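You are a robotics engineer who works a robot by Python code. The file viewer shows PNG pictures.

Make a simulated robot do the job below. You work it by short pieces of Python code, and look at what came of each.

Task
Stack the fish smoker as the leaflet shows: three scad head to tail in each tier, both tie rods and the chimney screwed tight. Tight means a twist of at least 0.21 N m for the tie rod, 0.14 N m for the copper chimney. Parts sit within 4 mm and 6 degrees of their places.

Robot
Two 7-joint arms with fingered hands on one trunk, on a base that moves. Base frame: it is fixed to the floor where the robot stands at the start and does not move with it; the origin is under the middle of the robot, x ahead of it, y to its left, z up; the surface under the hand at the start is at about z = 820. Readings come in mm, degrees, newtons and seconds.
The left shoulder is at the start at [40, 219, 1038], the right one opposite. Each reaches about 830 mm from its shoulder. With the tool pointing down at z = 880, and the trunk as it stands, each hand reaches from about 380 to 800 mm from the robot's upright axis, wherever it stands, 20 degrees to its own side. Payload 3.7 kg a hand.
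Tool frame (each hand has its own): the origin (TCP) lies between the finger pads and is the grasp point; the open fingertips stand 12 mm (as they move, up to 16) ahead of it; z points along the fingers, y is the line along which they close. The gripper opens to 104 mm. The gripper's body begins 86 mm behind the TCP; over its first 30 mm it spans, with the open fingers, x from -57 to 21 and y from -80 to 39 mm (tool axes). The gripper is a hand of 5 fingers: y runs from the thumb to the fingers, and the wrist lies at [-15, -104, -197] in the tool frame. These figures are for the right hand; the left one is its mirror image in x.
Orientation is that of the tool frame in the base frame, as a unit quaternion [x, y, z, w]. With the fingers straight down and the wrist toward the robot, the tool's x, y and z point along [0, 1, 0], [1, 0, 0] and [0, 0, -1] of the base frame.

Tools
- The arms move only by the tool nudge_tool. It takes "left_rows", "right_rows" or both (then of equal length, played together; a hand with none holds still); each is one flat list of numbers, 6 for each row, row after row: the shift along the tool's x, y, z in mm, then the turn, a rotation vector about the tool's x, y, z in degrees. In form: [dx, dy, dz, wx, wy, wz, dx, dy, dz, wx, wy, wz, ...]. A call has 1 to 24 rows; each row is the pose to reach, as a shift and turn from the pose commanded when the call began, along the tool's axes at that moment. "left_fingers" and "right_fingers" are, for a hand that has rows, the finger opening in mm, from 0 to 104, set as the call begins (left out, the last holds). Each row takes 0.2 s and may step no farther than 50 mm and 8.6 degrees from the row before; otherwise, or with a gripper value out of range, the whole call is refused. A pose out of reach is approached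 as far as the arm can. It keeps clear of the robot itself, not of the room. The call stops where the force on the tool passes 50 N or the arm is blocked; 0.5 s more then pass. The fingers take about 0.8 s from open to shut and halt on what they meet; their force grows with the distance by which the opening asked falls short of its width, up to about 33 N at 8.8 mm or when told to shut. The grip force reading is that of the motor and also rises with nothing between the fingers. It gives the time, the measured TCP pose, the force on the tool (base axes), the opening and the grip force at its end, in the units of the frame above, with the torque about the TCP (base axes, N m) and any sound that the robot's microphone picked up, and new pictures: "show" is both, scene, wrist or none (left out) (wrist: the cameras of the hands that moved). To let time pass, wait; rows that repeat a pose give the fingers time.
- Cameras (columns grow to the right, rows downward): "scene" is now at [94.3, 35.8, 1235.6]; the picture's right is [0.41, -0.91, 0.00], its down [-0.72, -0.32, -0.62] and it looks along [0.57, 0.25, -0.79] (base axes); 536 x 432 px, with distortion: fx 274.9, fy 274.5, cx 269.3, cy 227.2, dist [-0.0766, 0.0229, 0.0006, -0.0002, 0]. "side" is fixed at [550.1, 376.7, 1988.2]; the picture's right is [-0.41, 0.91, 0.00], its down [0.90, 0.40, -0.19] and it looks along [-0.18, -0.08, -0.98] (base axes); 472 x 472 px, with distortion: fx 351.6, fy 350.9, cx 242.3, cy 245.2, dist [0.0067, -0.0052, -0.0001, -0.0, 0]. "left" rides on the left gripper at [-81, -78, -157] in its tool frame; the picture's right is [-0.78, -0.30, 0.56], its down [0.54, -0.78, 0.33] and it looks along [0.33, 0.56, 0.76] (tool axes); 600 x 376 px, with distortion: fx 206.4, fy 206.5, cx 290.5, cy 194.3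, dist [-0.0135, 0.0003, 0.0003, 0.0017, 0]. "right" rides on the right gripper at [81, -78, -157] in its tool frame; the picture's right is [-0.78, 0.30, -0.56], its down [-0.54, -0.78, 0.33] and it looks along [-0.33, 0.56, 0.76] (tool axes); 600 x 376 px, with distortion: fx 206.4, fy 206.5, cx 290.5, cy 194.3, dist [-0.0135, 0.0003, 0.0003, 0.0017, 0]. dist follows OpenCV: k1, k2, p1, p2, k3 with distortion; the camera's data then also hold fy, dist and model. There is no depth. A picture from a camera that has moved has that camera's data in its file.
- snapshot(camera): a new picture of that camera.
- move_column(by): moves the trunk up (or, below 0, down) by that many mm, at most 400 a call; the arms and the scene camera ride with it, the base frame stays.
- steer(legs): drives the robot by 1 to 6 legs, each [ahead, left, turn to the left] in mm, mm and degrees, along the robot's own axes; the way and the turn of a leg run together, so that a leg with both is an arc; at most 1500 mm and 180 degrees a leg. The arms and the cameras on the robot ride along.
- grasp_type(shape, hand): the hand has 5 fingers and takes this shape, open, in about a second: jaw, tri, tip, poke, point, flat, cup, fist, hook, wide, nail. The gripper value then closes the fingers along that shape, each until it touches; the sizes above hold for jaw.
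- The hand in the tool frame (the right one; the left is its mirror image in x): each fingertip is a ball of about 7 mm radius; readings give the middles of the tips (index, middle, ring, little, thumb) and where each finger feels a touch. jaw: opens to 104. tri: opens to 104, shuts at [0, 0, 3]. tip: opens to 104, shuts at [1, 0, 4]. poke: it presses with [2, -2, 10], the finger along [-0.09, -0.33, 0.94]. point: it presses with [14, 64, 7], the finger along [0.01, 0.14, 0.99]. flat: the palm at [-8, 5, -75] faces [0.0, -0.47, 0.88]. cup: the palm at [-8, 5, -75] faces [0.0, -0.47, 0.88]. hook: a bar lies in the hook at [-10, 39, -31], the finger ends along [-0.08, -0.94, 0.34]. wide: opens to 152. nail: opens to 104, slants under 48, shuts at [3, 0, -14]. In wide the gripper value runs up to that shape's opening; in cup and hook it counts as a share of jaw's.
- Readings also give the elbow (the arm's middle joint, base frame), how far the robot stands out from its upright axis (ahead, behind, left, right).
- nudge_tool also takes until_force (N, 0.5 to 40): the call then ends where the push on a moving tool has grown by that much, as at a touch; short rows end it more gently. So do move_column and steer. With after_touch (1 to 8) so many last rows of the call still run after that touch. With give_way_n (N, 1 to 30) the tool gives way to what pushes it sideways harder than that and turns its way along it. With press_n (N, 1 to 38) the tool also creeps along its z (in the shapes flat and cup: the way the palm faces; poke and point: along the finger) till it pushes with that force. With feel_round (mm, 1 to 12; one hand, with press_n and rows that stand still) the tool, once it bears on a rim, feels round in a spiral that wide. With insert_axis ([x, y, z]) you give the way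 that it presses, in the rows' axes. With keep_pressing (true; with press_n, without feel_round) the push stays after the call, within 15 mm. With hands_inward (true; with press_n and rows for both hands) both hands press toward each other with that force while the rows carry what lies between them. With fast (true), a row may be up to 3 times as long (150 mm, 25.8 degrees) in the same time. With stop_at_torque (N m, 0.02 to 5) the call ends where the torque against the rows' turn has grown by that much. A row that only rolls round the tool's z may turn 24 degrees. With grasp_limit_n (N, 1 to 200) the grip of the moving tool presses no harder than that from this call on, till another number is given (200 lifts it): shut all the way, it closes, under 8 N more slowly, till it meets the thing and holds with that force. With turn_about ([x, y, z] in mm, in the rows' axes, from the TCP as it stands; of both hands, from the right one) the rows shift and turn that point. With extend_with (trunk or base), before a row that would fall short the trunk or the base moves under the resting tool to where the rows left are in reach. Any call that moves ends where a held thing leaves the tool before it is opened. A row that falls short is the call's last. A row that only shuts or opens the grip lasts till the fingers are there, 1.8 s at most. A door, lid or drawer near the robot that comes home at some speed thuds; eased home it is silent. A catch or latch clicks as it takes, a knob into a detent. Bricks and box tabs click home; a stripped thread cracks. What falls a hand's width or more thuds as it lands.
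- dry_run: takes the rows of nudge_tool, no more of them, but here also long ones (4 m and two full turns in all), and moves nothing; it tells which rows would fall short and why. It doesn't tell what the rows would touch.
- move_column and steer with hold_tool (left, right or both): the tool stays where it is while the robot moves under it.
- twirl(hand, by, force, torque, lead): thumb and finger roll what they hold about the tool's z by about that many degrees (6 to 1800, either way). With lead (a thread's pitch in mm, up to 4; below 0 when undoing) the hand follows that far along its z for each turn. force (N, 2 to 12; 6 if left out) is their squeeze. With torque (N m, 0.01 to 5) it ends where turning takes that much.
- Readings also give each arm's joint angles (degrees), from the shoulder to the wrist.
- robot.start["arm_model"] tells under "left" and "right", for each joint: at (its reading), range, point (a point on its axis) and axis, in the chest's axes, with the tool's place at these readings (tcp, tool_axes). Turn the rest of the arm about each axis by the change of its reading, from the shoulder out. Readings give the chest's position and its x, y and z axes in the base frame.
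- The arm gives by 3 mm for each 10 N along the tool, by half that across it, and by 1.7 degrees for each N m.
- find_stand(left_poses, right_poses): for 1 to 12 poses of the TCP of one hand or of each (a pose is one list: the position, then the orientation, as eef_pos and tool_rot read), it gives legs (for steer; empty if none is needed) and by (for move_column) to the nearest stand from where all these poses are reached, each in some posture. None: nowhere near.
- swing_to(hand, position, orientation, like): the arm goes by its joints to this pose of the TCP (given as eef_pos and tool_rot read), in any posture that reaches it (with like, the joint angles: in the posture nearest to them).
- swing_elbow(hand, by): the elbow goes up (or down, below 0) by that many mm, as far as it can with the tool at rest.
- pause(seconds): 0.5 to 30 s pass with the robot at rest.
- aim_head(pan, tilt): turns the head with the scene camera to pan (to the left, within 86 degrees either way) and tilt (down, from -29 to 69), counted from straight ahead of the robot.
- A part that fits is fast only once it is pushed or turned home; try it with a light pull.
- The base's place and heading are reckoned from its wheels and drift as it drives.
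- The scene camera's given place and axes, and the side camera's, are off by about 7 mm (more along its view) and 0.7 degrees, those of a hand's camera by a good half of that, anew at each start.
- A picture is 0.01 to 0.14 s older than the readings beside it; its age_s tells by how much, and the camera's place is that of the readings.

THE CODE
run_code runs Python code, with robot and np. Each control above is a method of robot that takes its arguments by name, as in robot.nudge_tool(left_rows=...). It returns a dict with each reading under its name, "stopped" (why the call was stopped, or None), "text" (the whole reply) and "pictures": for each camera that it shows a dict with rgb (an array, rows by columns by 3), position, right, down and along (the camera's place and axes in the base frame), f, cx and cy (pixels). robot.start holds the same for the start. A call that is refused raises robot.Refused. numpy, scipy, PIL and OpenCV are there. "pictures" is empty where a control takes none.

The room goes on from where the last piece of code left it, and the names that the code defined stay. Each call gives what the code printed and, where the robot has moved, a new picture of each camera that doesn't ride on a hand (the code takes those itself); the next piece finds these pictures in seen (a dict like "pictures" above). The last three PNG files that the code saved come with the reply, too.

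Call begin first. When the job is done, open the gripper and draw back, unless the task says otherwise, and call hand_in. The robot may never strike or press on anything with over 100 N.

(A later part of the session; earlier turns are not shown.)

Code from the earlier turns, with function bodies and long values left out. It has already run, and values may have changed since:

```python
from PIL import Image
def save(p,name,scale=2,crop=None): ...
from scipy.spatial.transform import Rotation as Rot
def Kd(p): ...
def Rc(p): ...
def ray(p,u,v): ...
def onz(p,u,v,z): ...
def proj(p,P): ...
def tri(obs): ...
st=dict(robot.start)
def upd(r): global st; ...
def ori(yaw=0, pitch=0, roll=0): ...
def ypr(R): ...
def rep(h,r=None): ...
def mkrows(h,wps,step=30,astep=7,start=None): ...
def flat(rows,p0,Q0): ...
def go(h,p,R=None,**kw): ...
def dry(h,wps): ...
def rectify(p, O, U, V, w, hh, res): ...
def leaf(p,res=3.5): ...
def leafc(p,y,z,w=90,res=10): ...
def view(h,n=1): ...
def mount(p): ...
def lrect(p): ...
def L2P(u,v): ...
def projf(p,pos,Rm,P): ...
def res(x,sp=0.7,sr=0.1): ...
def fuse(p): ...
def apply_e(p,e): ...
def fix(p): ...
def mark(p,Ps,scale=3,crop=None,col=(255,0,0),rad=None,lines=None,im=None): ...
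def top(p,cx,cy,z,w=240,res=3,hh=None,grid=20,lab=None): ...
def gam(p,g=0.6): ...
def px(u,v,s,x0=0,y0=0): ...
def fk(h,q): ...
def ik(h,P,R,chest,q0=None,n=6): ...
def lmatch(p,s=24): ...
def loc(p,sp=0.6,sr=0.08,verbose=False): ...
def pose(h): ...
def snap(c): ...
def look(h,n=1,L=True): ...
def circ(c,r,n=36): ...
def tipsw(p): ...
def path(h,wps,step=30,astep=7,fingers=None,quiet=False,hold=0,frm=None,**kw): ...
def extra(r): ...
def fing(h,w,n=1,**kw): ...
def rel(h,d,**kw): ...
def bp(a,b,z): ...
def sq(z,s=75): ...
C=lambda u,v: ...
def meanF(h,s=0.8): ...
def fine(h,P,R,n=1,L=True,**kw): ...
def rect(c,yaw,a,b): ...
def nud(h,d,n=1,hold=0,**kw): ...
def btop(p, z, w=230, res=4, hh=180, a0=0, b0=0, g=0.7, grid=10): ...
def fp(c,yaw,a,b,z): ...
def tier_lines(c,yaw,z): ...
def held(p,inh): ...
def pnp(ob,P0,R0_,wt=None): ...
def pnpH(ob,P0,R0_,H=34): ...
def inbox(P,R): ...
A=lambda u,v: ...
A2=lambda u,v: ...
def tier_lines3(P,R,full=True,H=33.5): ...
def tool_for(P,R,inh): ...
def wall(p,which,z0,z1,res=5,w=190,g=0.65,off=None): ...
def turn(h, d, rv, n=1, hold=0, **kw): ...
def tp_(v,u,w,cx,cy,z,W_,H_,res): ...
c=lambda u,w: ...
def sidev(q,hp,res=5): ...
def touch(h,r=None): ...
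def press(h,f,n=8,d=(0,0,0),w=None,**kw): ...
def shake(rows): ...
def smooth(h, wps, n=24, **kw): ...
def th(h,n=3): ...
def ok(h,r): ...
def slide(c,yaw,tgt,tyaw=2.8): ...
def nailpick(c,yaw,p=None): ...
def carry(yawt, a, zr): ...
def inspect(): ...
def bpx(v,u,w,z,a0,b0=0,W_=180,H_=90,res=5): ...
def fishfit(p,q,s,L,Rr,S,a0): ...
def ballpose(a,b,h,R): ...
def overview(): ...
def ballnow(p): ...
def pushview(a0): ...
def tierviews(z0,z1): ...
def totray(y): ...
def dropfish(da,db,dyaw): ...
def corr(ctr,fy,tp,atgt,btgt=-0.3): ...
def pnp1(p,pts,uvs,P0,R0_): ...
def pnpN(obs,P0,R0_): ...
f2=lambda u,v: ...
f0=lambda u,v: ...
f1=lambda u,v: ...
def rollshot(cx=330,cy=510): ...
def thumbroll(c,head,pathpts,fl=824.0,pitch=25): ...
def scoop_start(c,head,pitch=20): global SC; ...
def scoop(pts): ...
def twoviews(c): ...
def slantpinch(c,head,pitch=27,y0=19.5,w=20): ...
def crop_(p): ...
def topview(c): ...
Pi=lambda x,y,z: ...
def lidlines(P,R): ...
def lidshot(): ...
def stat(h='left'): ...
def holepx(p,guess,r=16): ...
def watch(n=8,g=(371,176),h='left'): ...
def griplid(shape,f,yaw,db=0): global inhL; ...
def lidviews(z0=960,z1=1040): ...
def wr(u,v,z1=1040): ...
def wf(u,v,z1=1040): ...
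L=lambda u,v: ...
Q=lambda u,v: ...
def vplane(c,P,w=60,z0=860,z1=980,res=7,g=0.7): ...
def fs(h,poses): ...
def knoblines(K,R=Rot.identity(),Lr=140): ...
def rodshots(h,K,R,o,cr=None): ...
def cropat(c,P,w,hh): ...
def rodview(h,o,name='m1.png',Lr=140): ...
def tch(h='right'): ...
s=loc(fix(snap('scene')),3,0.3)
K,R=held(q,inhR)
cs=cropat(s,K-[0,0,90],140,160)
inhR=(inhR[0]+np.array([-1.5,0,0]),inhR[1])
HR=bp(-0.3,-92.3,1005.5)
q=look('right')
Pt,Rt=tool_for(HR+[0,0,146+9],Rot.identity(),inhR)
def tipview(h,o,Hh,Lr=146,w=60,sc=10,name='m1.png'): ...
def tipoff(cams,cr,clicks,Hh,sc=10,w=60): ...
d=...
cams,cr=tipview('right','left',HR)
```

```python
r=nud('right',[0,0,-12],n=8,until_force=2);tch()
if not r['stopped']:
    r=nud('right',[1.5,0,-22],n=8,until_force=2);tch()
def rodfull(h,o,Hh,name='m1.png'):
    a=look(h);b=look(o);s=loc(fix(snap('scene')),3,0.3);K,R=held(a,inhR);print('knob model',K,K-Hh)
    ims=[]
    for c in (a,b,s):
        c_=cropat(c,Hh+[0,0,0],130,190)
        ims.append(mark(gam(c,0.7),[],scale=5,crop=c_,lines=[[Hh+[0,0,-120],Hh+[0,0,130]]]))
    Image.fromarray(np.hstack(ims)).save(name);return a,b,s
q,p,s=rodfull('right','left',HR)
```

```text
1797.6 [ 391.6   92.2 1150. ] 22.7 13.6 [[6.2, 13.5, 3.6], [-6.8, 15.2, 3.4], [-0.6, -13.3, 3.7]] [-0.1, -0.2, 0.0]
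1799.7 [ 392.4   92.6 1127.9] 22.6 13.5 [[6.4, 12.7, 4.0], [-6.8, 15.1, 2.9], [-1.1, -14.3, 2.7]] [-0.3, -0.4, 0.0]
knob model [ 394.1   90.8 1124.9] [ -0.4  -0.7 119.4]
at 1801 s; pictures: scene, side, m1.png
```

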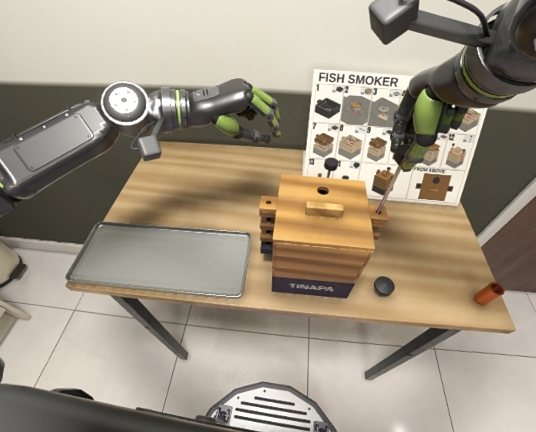

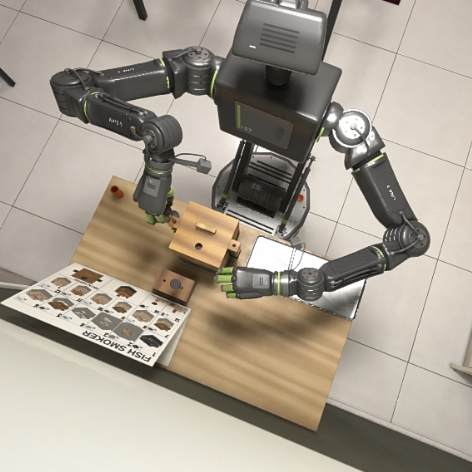

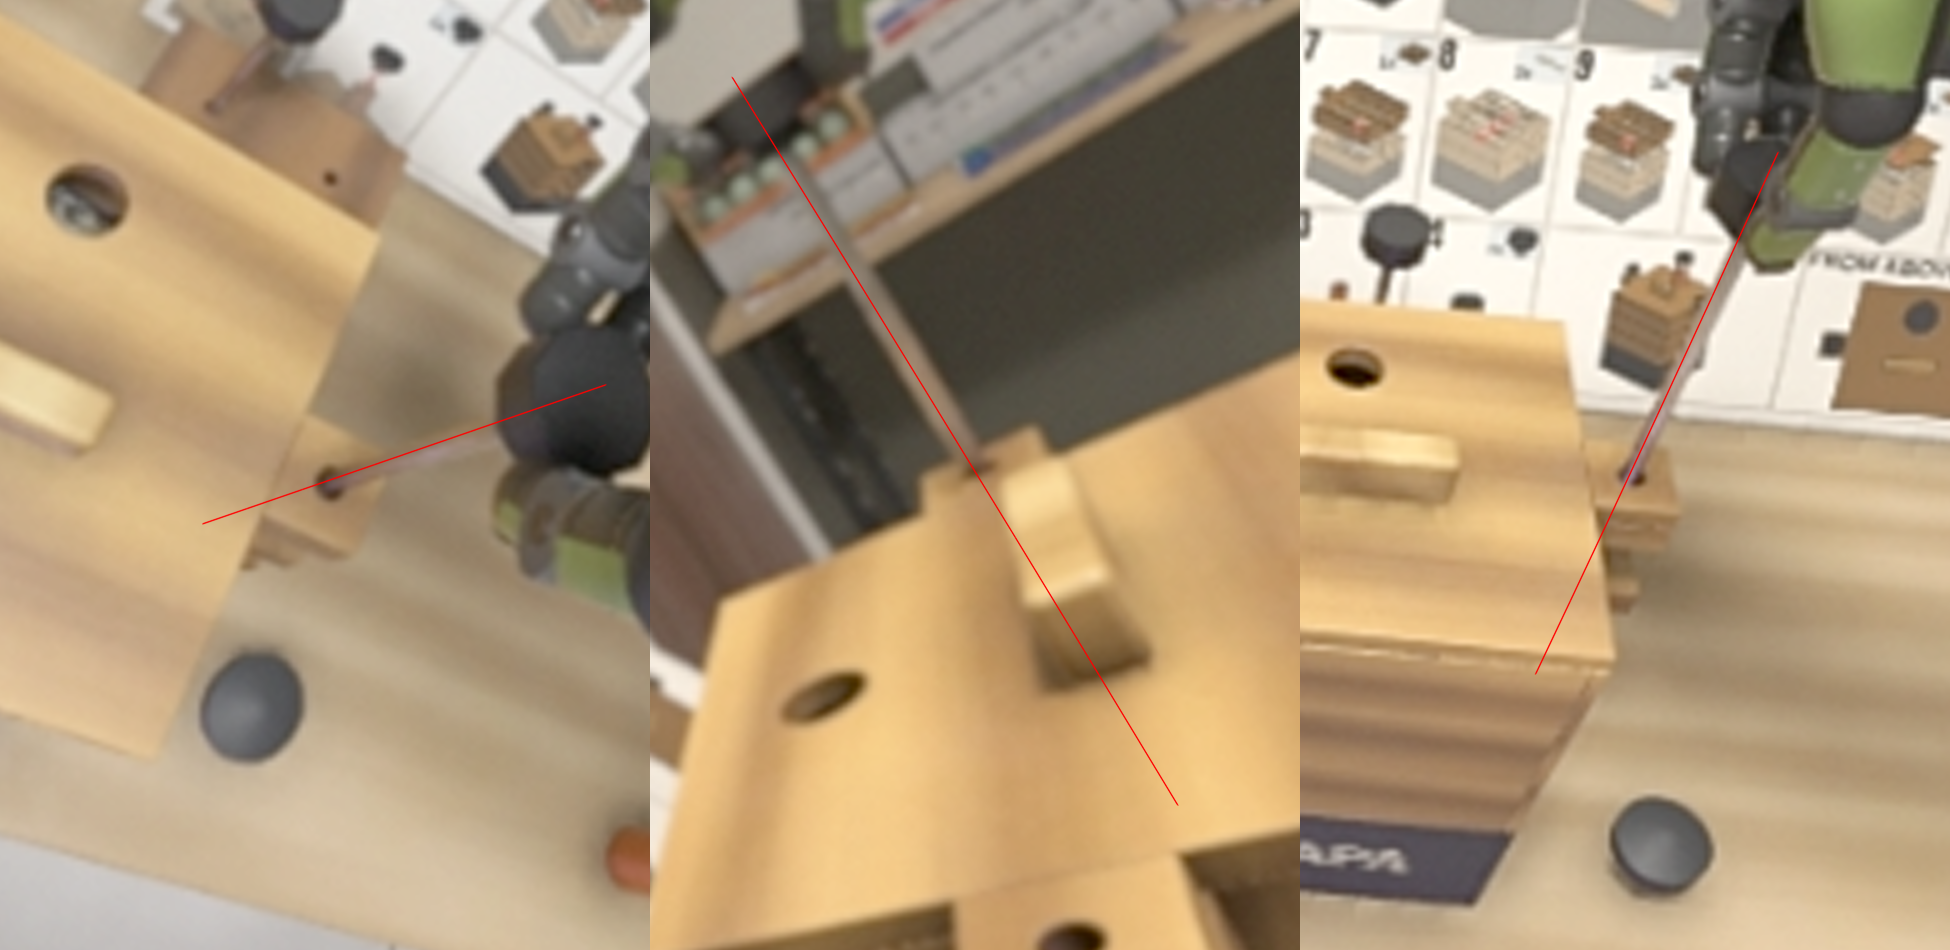

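```python
for k in range(4):
    q=look('right');K,R=held(q,inhR);e=HR-K;print('off',e.round(1))
    r=nud('right',[np.clip(e[0],-1.5,1.5)*0.7,np.clip(e[1]-0.3,-1.5,1.5)*0.7,-26],n=9,until_force=2);tch()
    if r['stopped']: break
q,p,s=rodfull('right','left',HR)
```

```text
off [   0.4    0.6 -119.5]
1803.4 [ 393.4   92.7 1100.8] 22.5 13.8 [[6.6, 13.2, 4.4], [-8.0, 14.9, 2.2], [-1.0, -13.2, 2.3]] [0.1, -0.4, 0.0]
off [  0.1   0.1 -93.3]
1806.1 [ 393.9   92.6 1075.2] 22.8 10.1 [[5.9, 13.3, 4.0], [-7.1, 14.6, 3.5], [-0.8, -15.5, 3.1]] [-0.6, -0.4, -0.1]
off [  0.2   0.8 -67.2]
1808.8 [ 393.3   94.3 1050.5] 22.8 10.0 [[6.1, 12.6, 3.6], [-6.7, 14.2, 3.0], [-1.1, -15.1, 3.5]] [0.2, 0.7, -0.3]
off [ -0.2  -0.2 -41.3]
   > stopped in row 9 (right hand): the force on the tool changed by as much as was asked; the commanded pose now lies on the row's line, as far along as the tool go
1811.7 [ 393.6   93.4 1027.2] 23.4 10.5 [[5.9, 13.7, 3.5], [-7.1, 15.1, 3.0], [-0.6, -14.6, 2.9]] [0.4, 1.7, -1.2]
knob model [ 395.4   92.  1024.6] [ 0.9  0.5 19.1]
at 1813 s; pictures: scene, side, m1.png
```

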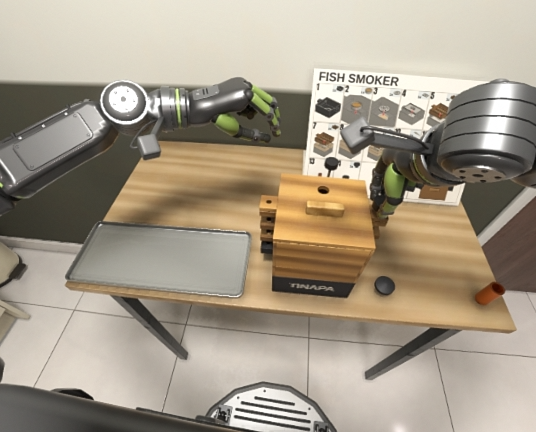

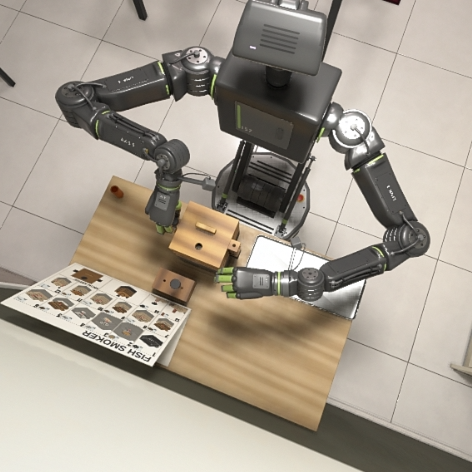

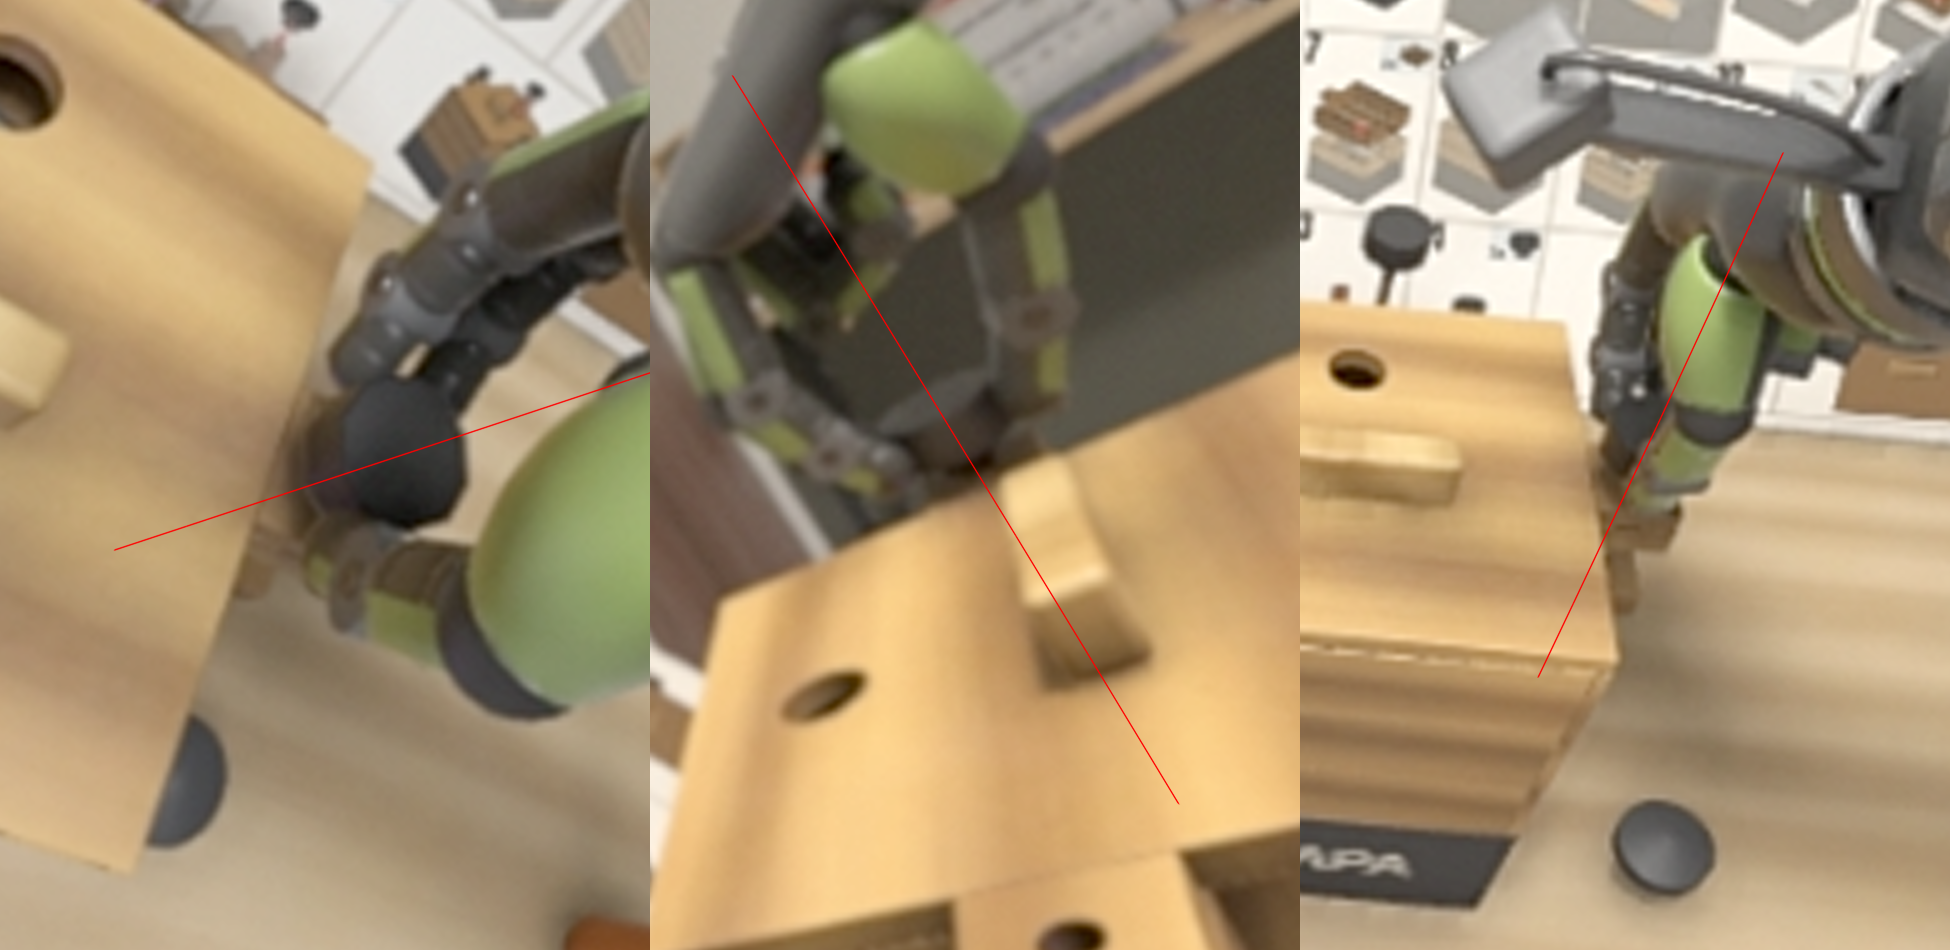

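```python
r=nud('right',[0,0,-5],n=6,until_force=2.5);tch()
fing('right',44,2)
nud('right',[0,0,45],n=4)
upd(robot.grasp_type(shape='tip',hand='right'));fing('right',44)
go('left',(520,250,1050),ori(-88,50),hold=1)
p=look('left');q=look('right');s=loc(fix(snap('scene')),3,0.3)
print(p['position'],q['tips'])
Image.fromarray(np.hstack([vplane(p,HR,70,990,1070,9),vplane(s,HR,70,990,1070,9),vplane(q,HR,70,990,1070,9)])).save('m1.png');save(p,'m2.png',2)
```

```text
> stopped in row 4 (right hand): the force on the tool changed by as much as was asked; the commanded pose now lies on the row's line, as far along as the tool go
1814.0 [ 393.5   93.1 1026.9] 23.6 14.2 [[6.4, 14.3, 4.3], [-5.8, 14.8, 2.8], [-1.5, -13.9, 3.1]] [0.5, 2.5, 0.4]
right t 1815.7 pos [ 393.3   93.1 1028.2] ypr [-0.1  0.  -0.2] F [-0.1, -0.2, 0.2] T [-0.01, -0.03, -0.01] w 45.1 gf 0.1 stop None
   > left_mean force: [0.15, 0.06, 0.01]
   > right_mean force: [0.01, 0.68, 0.13]
right t 1820.1 pos [ 393.8   92.8 1070.2] ypr [-0.1  0.  -0.2] F [0.5, -1.1, 0.4] T [0.0, -0.02, 0.01] w 43.4 gf 0.0 stop None
   > left_mean force: [0.14, -0.01, -0.03]
   > right_mean force: [0.06, 0.11, 0.17]
left t 1821.6 pos [ 519.9  248.5 1050.3] ypr [-88.2  50.    0.2] F [0.2, -0.3, 0.0] T [-0.04, -0.01, 0.02] w 5.6 gf 0.2 stop None
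[ 429.2  417.7 1091.8] [[ -0.3  28.9   4.2]
 [ -9.1  -4.6 -47.2]
 [-25.1  -7.8 -55.5]
 [-36.2  -8.6 -62.1]
 [ -0.3 -30.6   2.9]]
at 1823 s; pictures: scene, side, m1.png, m2.png
```

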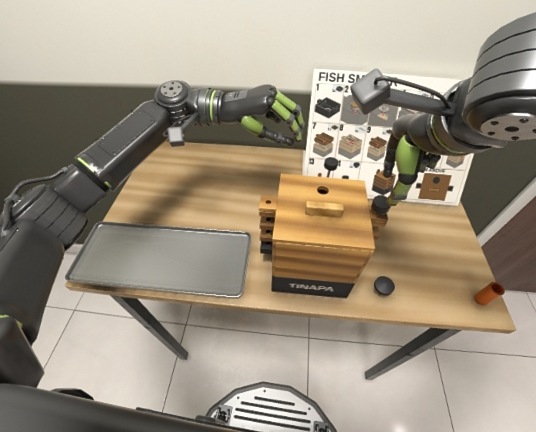

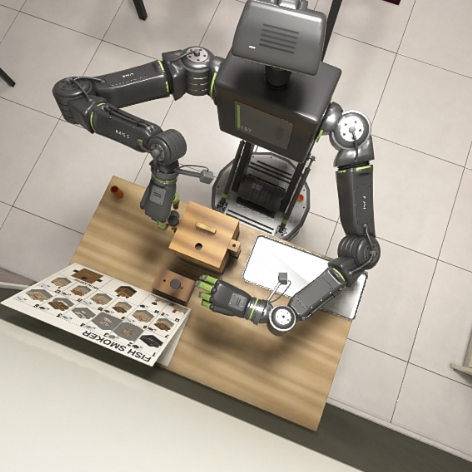

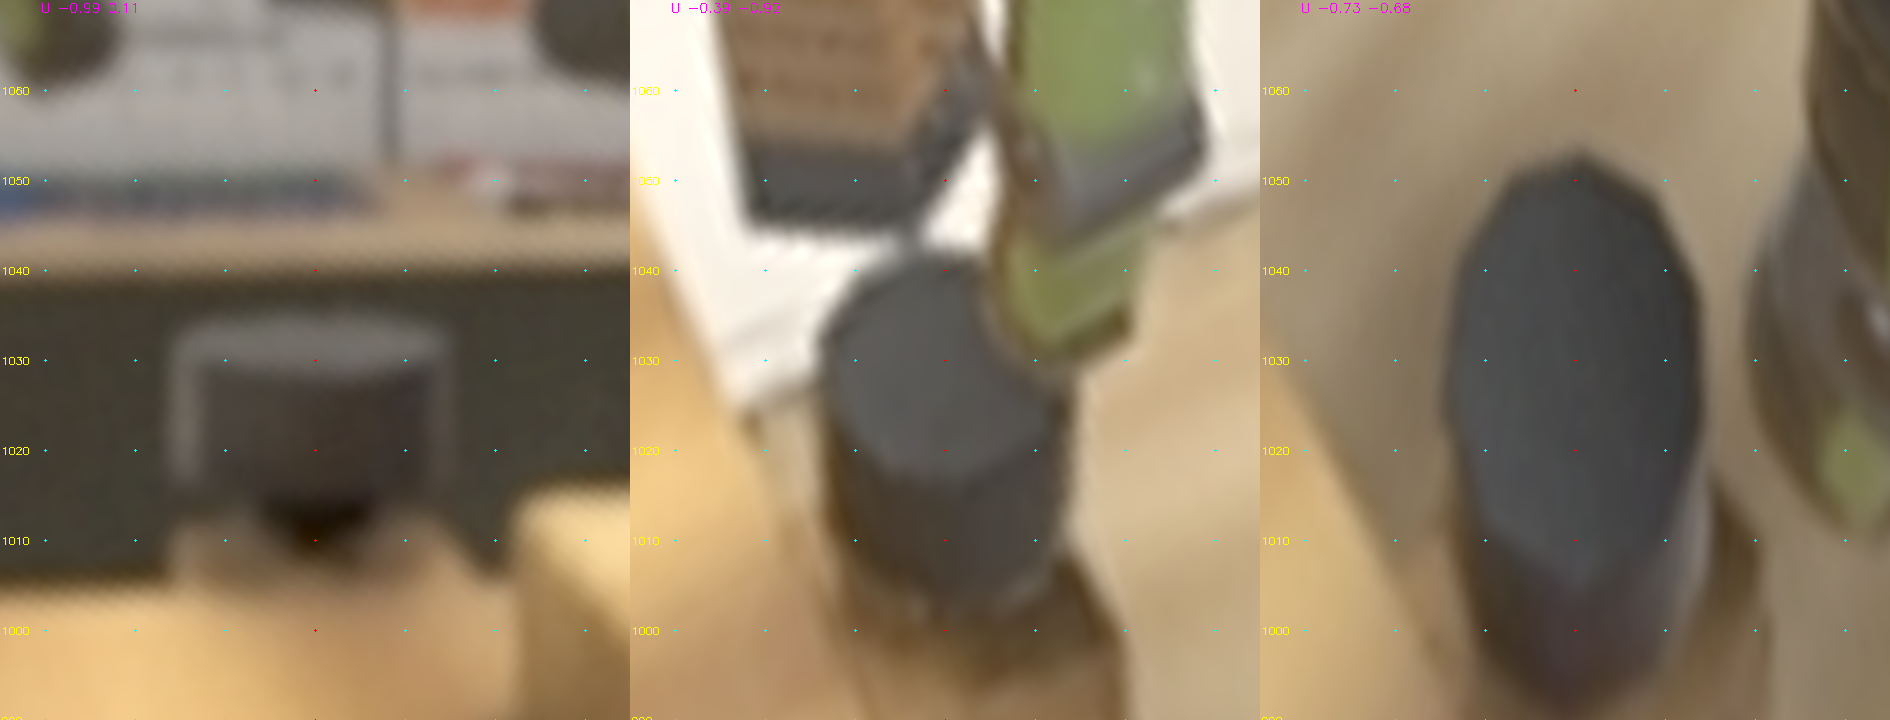

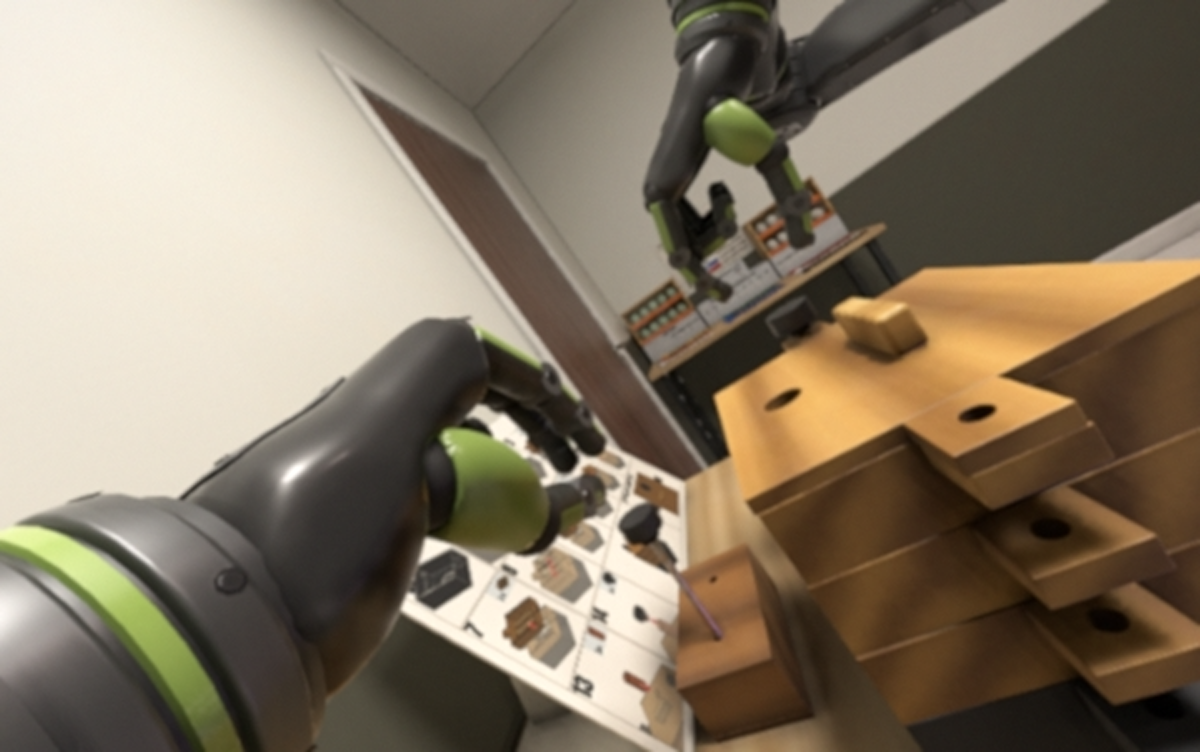

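```python
KR=np.array([394.7,91.3,1023.0])
q=fine('right',KR+[0,0,25],ori(0))
go('right',KR+[0,0,2.5],ori(0),frm=q,step=6,hold=1)
q=look('right');print(q['tp'])
r=upd(robot.twirl(hand='right',by=360,force=6,torque=0.22,lead=1.0));print(r['text'])
def knobshot(o,Hh,h,name='m1.png'):
    p=look(o);q=look(h);s=loc(fix(snap('scene')),3,0.3)
    Image.fromarray(np.hstack([vplane(p,Hh,70,990,1070,9),vplane(s,Hh,70,990,1070,9),mark(gam(q,0.7),[],scale=8,crop=cropat(q,Hh+[0,0,18],90,90))])).save(name);return p,q,s
p,q,s=knobshot('left',HR,'right')
```

```text
at [ 394.8   91.4 1047.9] [-0.  -0.  -0.1]
right t 1825.9 pos [ 396.    91.8 1025.8] ypr [-0.1 -0.1 -0.1] F [0.4, -0.2, -0.1] T [0.02, -0.01, 0.01] w 44.2 gf 0.1 stop None
[ 395.6   91.8 1026.4]
time_s: 1849.5
left_eef_pos: [520.5, 243.5, 1050.7]
left_tool_rot: [0.906, 0.016, 0.008, 0.423]
left_wrist_force: [0.5, 0.3, -0.7]
left_mean force: [-0.01, -0.08, 0.06]
left_wrist_torque: [0.04, -0.06, 0.02]
left_gripper_width: 5.6
left_finger_force: 0.1
left_shape: tri
left_fingertips: [[-9.0, 9.5, 4.1], [8.6, 9.9, 3.8], [25.2, -7.4, -54.9], [35.9, -7.7, -61.8], [0.1, -10.8, 3.5]]
left_joint angles: [66.2, 32.7, -55.0, 71.9, 142.4, -59.7, -73.3]
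left_elbow: [265.5, 592.2, 1041.9]
right_eef_pos: [395.6, 87.1, 1026.4]
right_tool_rot: [0.708, 0.707, 0.0, 0.0]
right_wrist_force: [-0.3, -0.1, 0.9]
right_mean force: [0.42, -0.26, 0.08]
right_wrist_torque: [-0.04, 0.03, 0.01]
right_gripper_width: 30.3
right_finger_force: 0.1
right_shape: tip
right_fingertips: [[9.0, 21.9, 4.3], [-9.1, -2.7, -51.0], [-24.5, -6.4, -59.2], [-37.0, -6.0, -65.1], [-7.9, -22.9, 3.0]]
right_joint angles: [98.9, 44.9, -81.5, 128.8, 67.3, -93.3, 81.8]
right_elbow: [245.6, -215.7, 1180.2]
trunk travel left (down, up): [-379.0, 93.0]
robot x, y, heading: [-29.4, 213.0, 0.2]
stands out: [611.0, 356.0, 455.0, 495.0]
chest position: [-26.7, 214.4, 1142.0]
chest axes: [[1.0, -0.0001, -0.0025], [0.0001, 1.0, 0.0], [0.0025, 0.0, 1.0]]
head pan, tilt: [8.0, 52.0]
fingers rolled: 361.0
strokes: 10
at 1851 s; pictures: scene, side, m1.png
```

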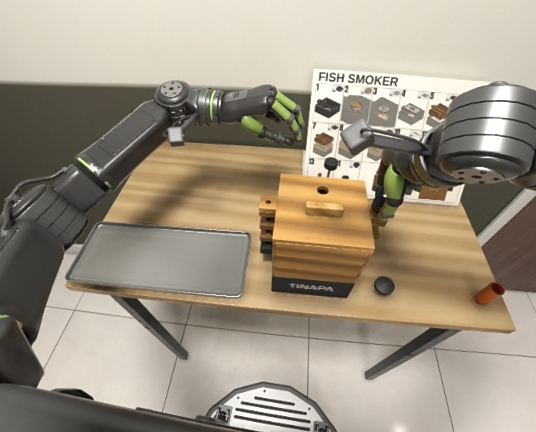

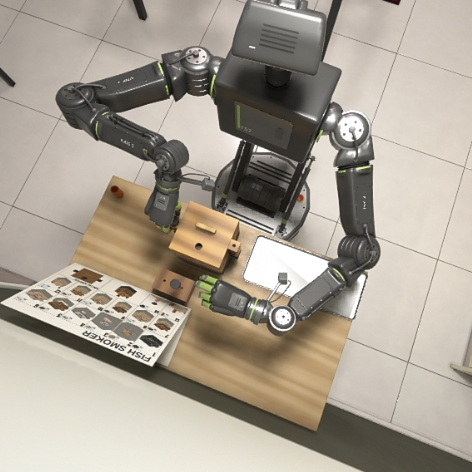

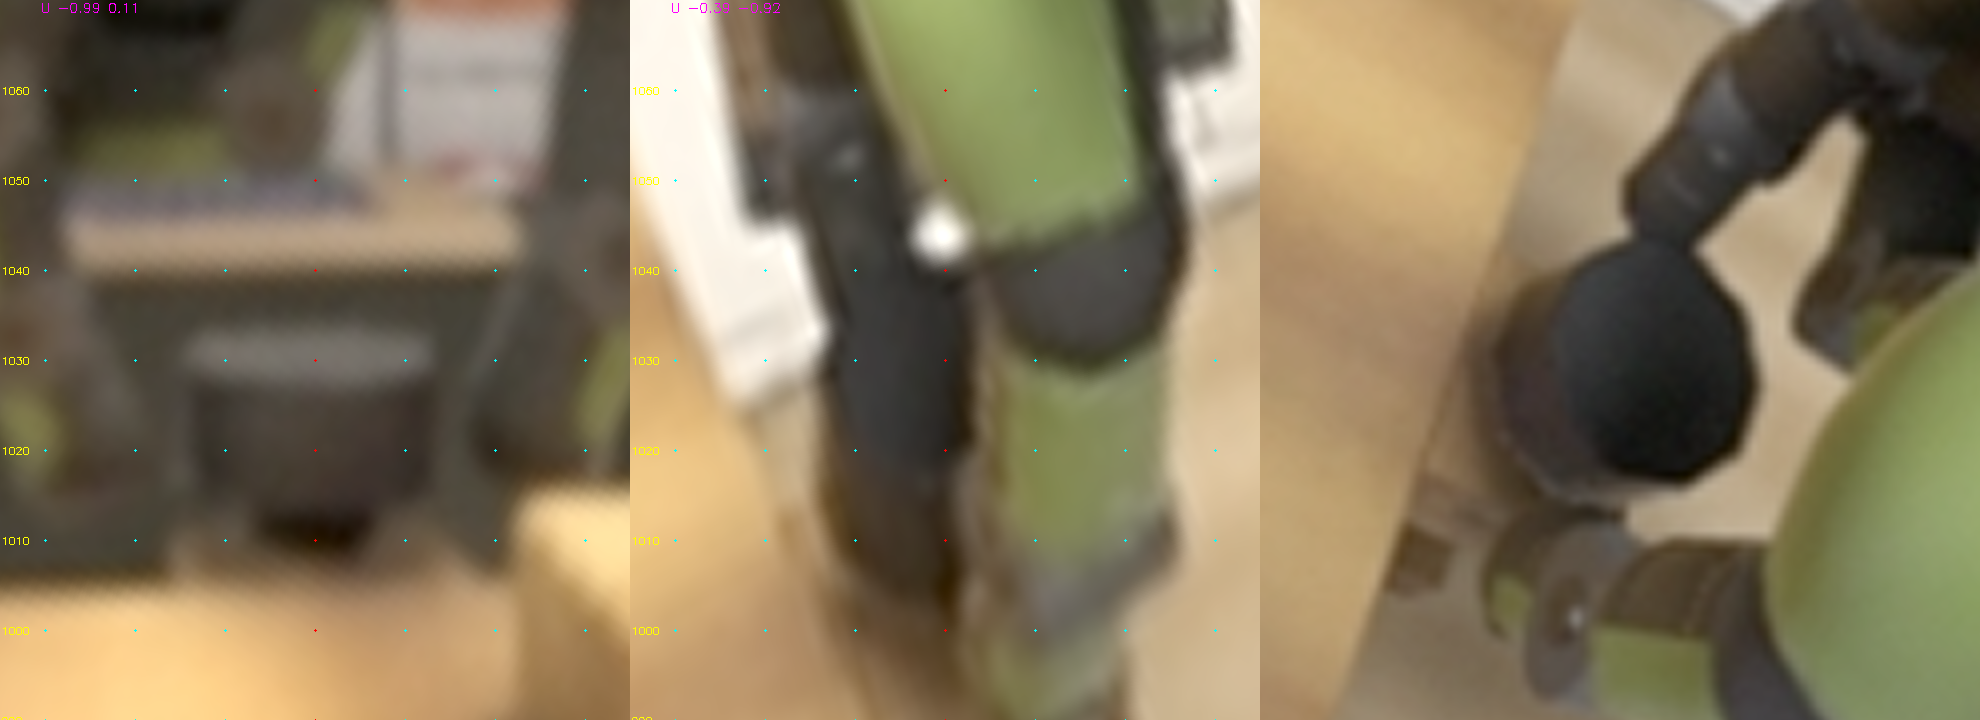

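```python
def tw(h,**kw):
    r=upd(robot.twirl(hand=h,**kw));rep(h)
    for l in r['text'].split('\n'):
        if not l.startswith(('left_','right_','trunk','robot x','stands','chest','head','time_s')): print('   >',l)
    return r
nud('right',[-0.7,0,-1.5],n=2)
r=tw('right',by=900,force=6,torque=0.22,lead=1.5)
p,q,s=knobshot('left',HR,'right')
```

```text
right t 1939.4 pos [ 394.2   92.1 1020. ] ypr [-13.5   0.3   0.4] F [0.6, -1.0, 0.5] T [-0.04, 0.03, 0.06] w 38.4 gf 0.0 stop the twist at the wrist rose to the torque asked for
   > fingers rolled: 889.0
   > strokes: 25
   > stopped: the twist at the wrist rose to the torque asked for
at 1940 s; pictures: scene, side, m1.png
```

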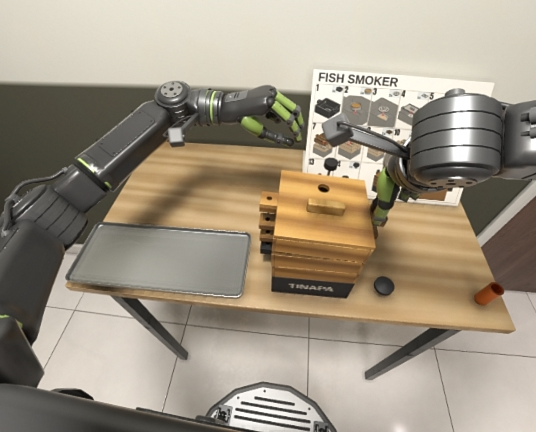

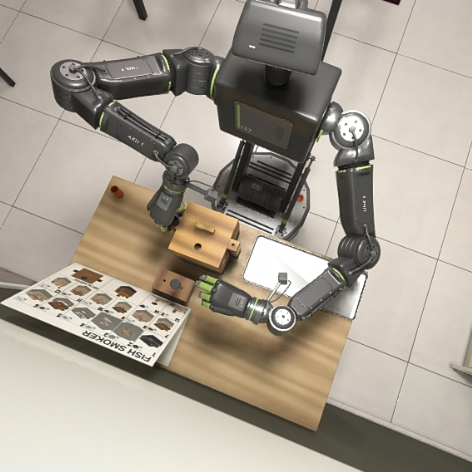

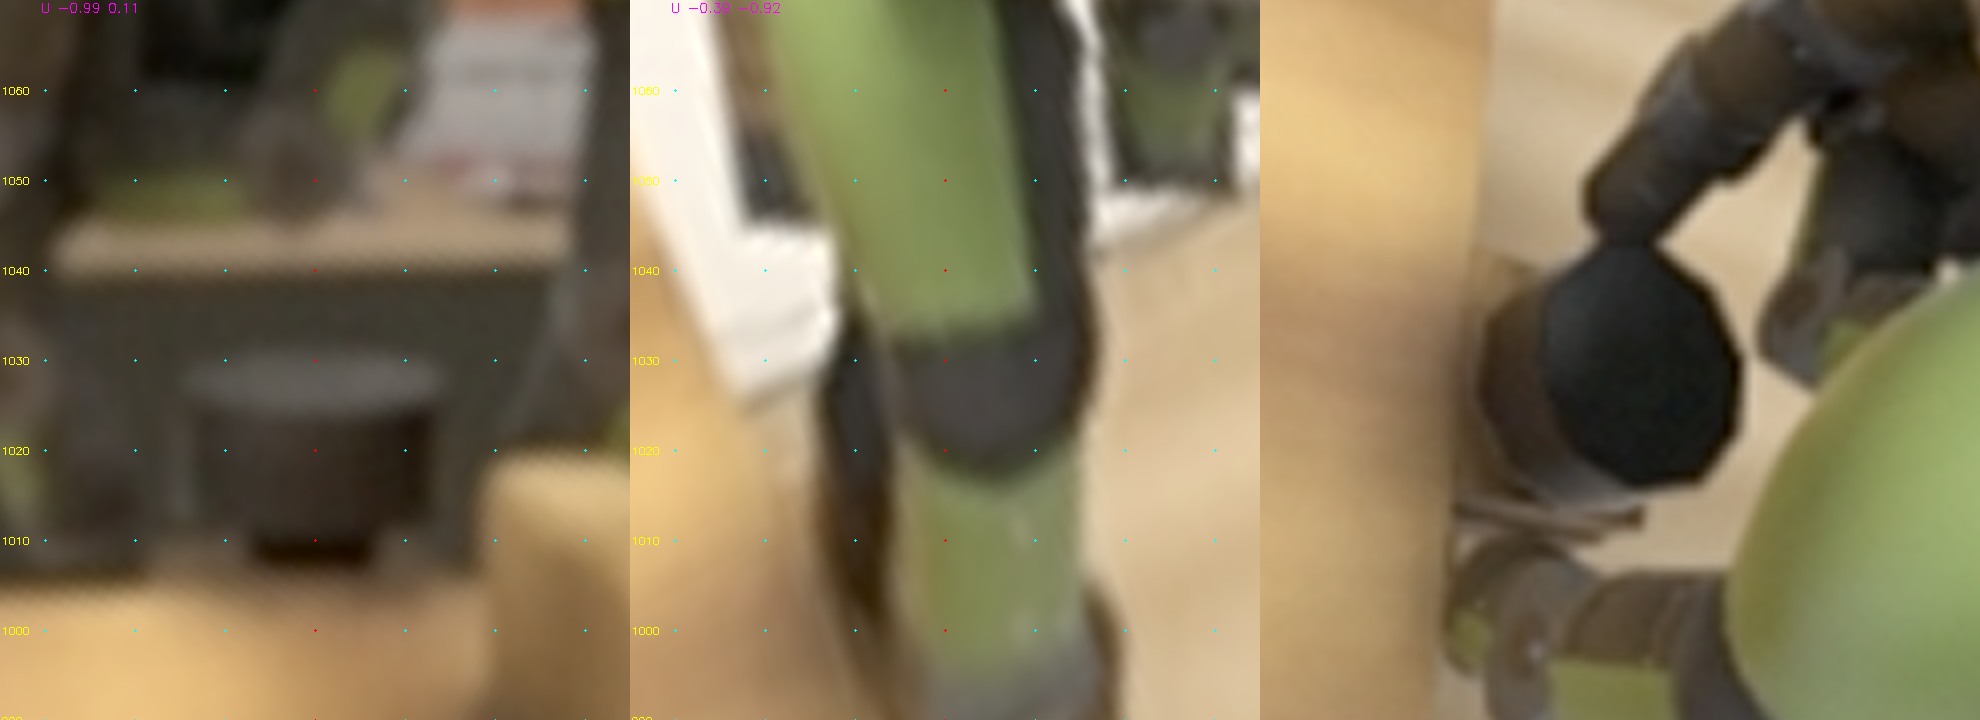

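```python
save(s,'m1.png',6,crop=(240,150,420,310))
Image.fromarray(wall(p,'left',850,1030,res=6,w=190)).save('m2.png');save(p,'m3.png',3,crop=(300,80,600,376))
print(r['text'])
```

```text
time_s: 1939.4
left_eef_pos: [520.4, 243.4, 1050.7]
left_tool_rot: [0.906, 0.016, 0.008, 0.423]
left_wrist_force: [-0.2, 0.0, 0.2]
left_mean force: [-0.2, 0.08, -0.11]
left_wrist_torque: [0.0, 0.02, 0.0]
left_gripper_width: 5.6
left_finger_force: 0.1
left_shape: tri
left_fingertips: [[-9.0, 9.5, 4.1], [8.6, 9.9, 3.8], [25.2, -7.4, -54.9], [35.9, -7.7, -61.8], [0.1, -10.8, 3.5]]
left_joint angles: [66.1, 32.7, -54.9, 71.8, 142.4, -59.7, -73.5]
left_elbow: [266.9, 590.9, 1045.4]
right_eef_pos: [394.5, 87.1, 1020.3]
right_tool_rot: [0.785, 0.619, 0.004, 0.0]
right_wrist_force: [0.6, -1.0, 0.5]
right_mean force: [0.25, 0.08, 0.22]
right_wrist_torque: [-0.04, 0.03, 0.06]
right_gripper_width: 38.4
right_finger_force: 0.0
right_shape: tip
right_fingertips: [[1.6, 25.9, 4.0], [-8.9, -3.3, -47.6], [-25.8, -7.2, -54.5], [-36.2, -8.6, -61.9], [-1.2, -26.8, 3.4]]
right_touch: [-, -, -, -, [2.6, -31.0, 10.4]]
right_joint angles: [119.5, 38.8, -105.6, 128.3, 73.0, -85.8, 103.0]
right_elbow: [238.4, -186.3, 1265.8]
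trunk travel left (down, up): [-380.0, 91.0]
robot x, y, heading: [-29.4, 213.0, 0.2]
stands out: [611.0, 356.0, 455.0, 472.0]
chest position: [-26.5, 214.4, 1142.5]
chest axes: [[1.0, -0.0001, -0.0024], [0.0001, 1.0, 0.0001], [0.0024, -0.0001, 1.0]]
head pan, tilt: [8.0, 52.0]
fingers rolled: 889.0
strokes: 25
stopped: the twist at the wrist rose to the torque asked for
at 1940 s; pictures: m1.png, m2.png, m3.png
```

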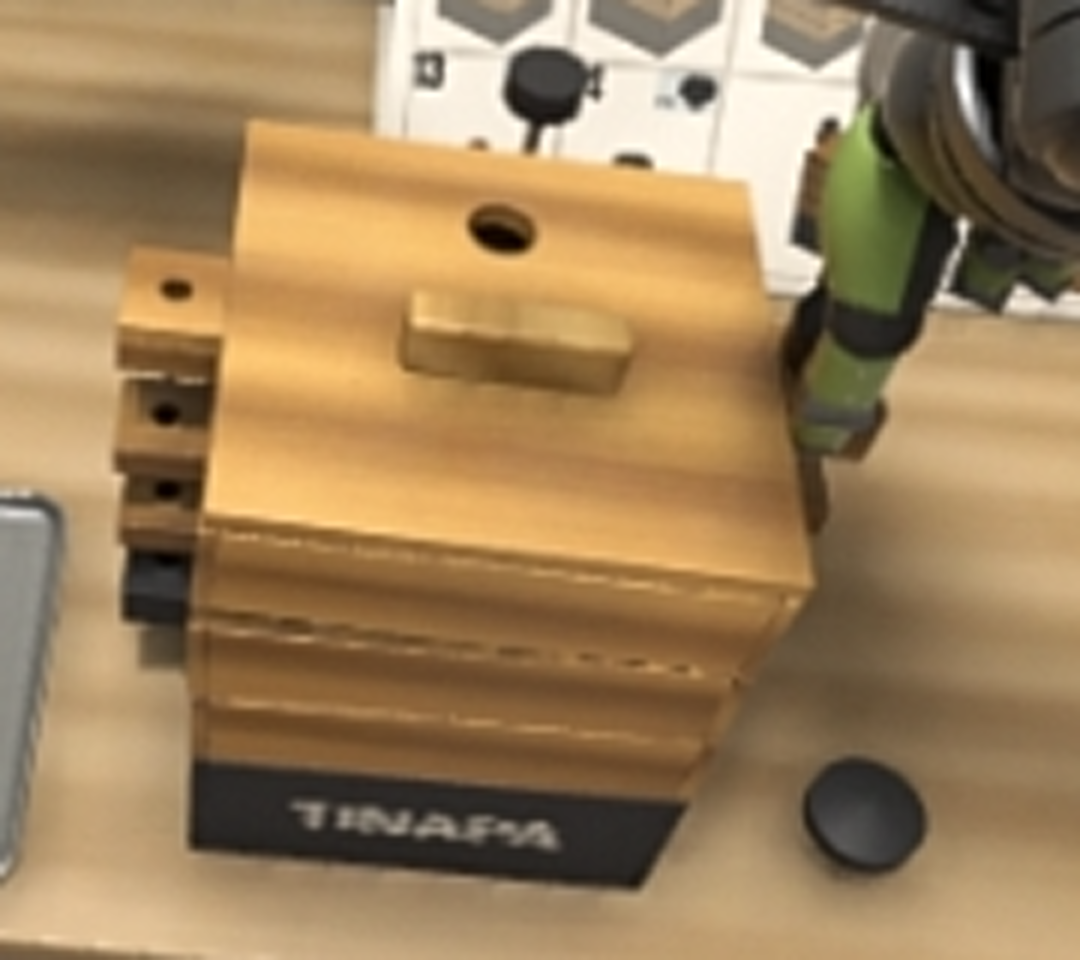

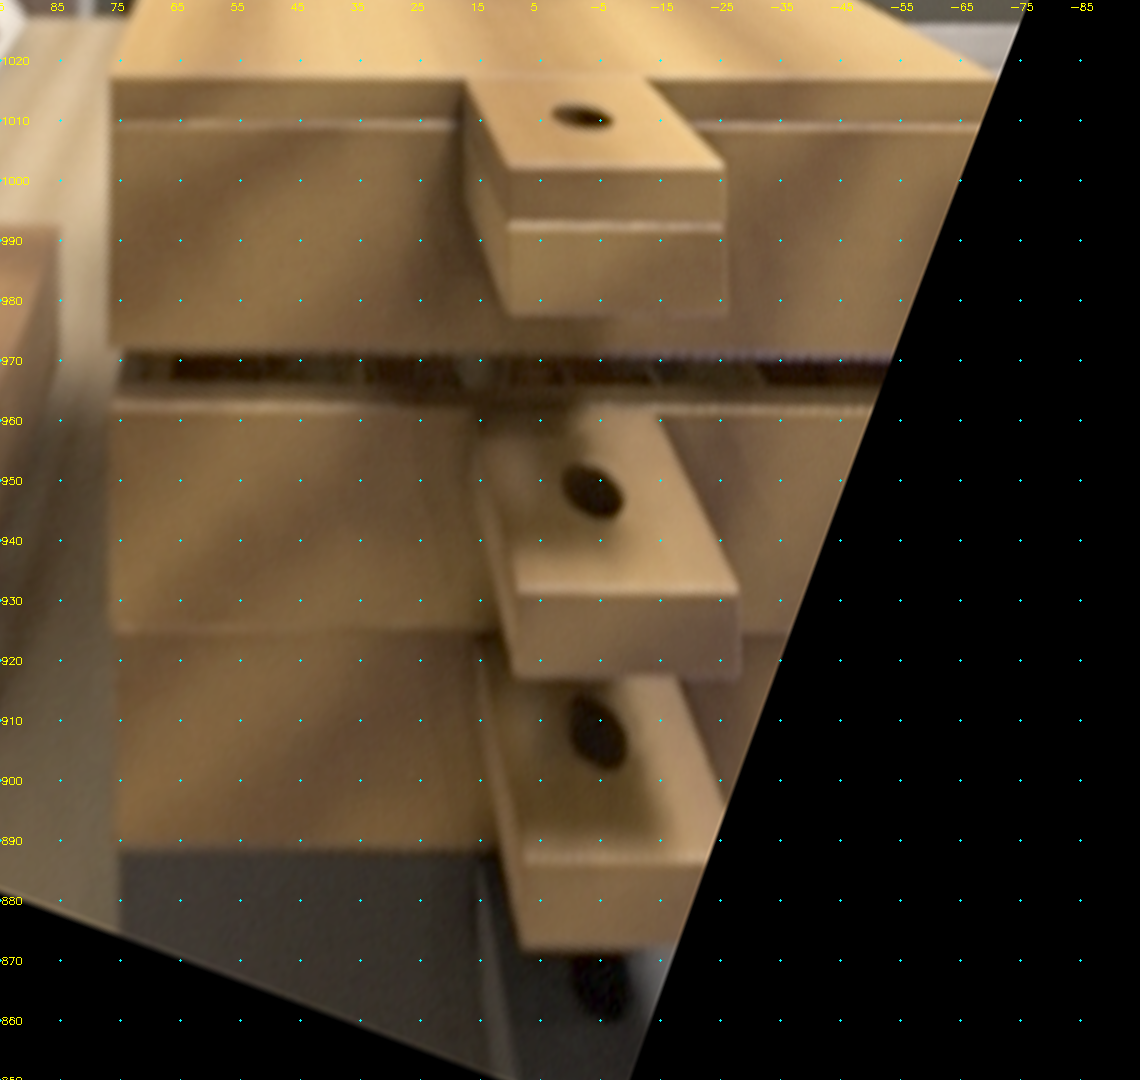

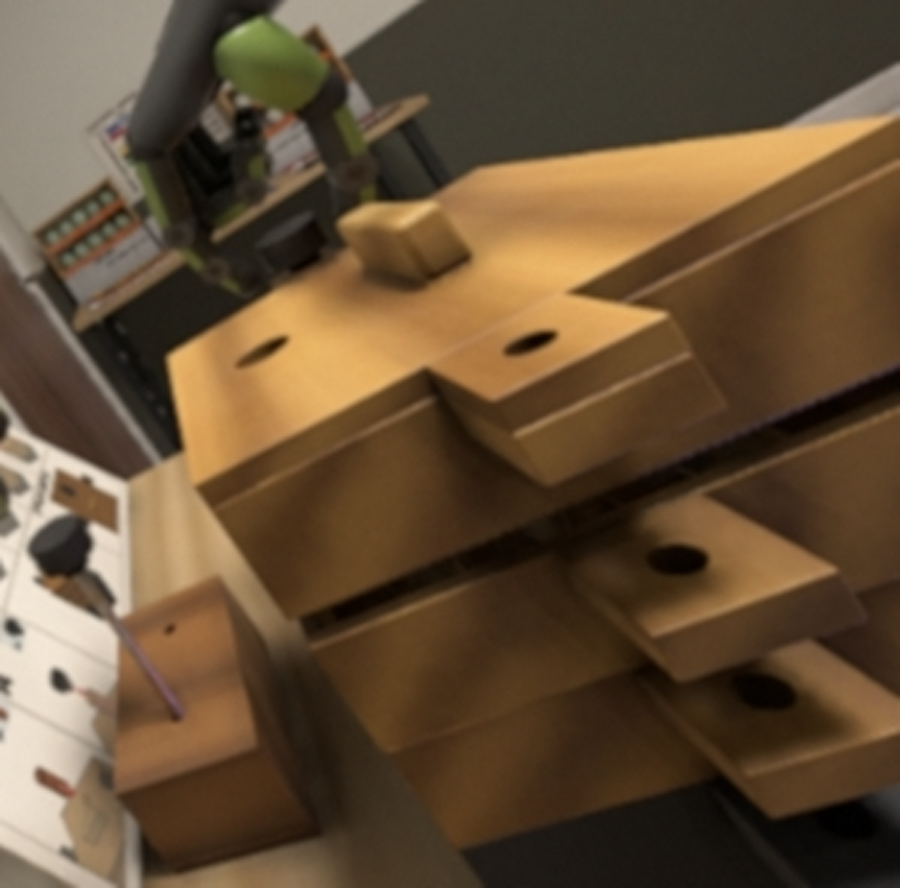

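```python
q=look('right');go('right',(394.7,91.5,1022.8),ori(-13),frm=q,step=3,hold=1)
fing('right',0,3,grasp_limit_n=18);tch()
for k in range(4):
    r=turn('right',[0,0,0],[0,0,12],n=3,hold=1);print(ypr(pose('right')[1]),st['right_wrist_torque'],st['right_wrist_force'],r.get('right_touch'),r['stopped'])
    if r['stopped']: break
fing('right',40,2)
p=look('left');Image.fromarray(wall(p,'left',850,1030,res=6,w=190)).save('m2.png')
```

```text
right t 1942.0 pos [ 396.2   92.5 1022.9] ypr [-13.2   0.1   0.3] F [0.1, -0.7, 0.6] T [-0.01, -0.02, 0.02] w 38.6 gf 0.0 stop None
right t 1943.8 pos [ 395.9   92.9 1022.6] ypr [-13.2   0.1   0.3] F [-0.9, -1.0, -0.8] T [0.0, -0.06, -0.03] w 23.5 gf 17.9 stop None
   > left_mean force: [-0.02, -0.13, 0.17]
   > right_mean force: [-0.03, -0.28, 0.09]
   > right_touch: [[1.3, 14.6, 3.4], -, -, -, [0.3, -15.0, 2.6]]
1943.8 [ 395.9   92.9 1022.6] 23.5 17.9 [[1.3, 14.6, 3.4], [0.3, -15.0, 2.6]] [-0.9, -1.0, -0.8]
[-1.2  0.2  0.1] [-0.04, -0.01, -0.12] [-1.8, -1.4, -0.1] [[3.0, 14.9, 4.8], None, None, None, [0.7, -14.7, 3.2]] None
[10.9  0.2  0.1] [0.02, -0.01, -0.07] [-0.3, -0.3, -0.2] [[1.8, 15.1, 3.8], None, None, None, [1.4, -14.9, 3.2]] None
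[22.4  0.1  0.3] [-0.01, 0.01, -0.11] [-1.2, -2.5, -0.9] [[2.0, 14.7, 4.1], None, None, None, [1.3, -15.0, 2.3]] None
[34.7  0.1  0.2] [-0.01, 0.03, -0.09] [0.0, -2.0, 0.5] [[1.5, 15.0, 4.0], None, None, None, [1.7, -15.0, 2.2]] None
right t 1949.3 pos [ 397.3   92.5 1023.8] ypr [34.7  0.   0.2] F [0.8, 0.8, 0.0] T [0.04, -0.01, -0.02] w 39.0 gf 0.0 stop None
   > left_mean force: [-0.08, 0.17, 0.08]
   > right_mean force: [0.16, -0.52, 0.17]
at 1950 s; pictures: scene, side, m2.png
```

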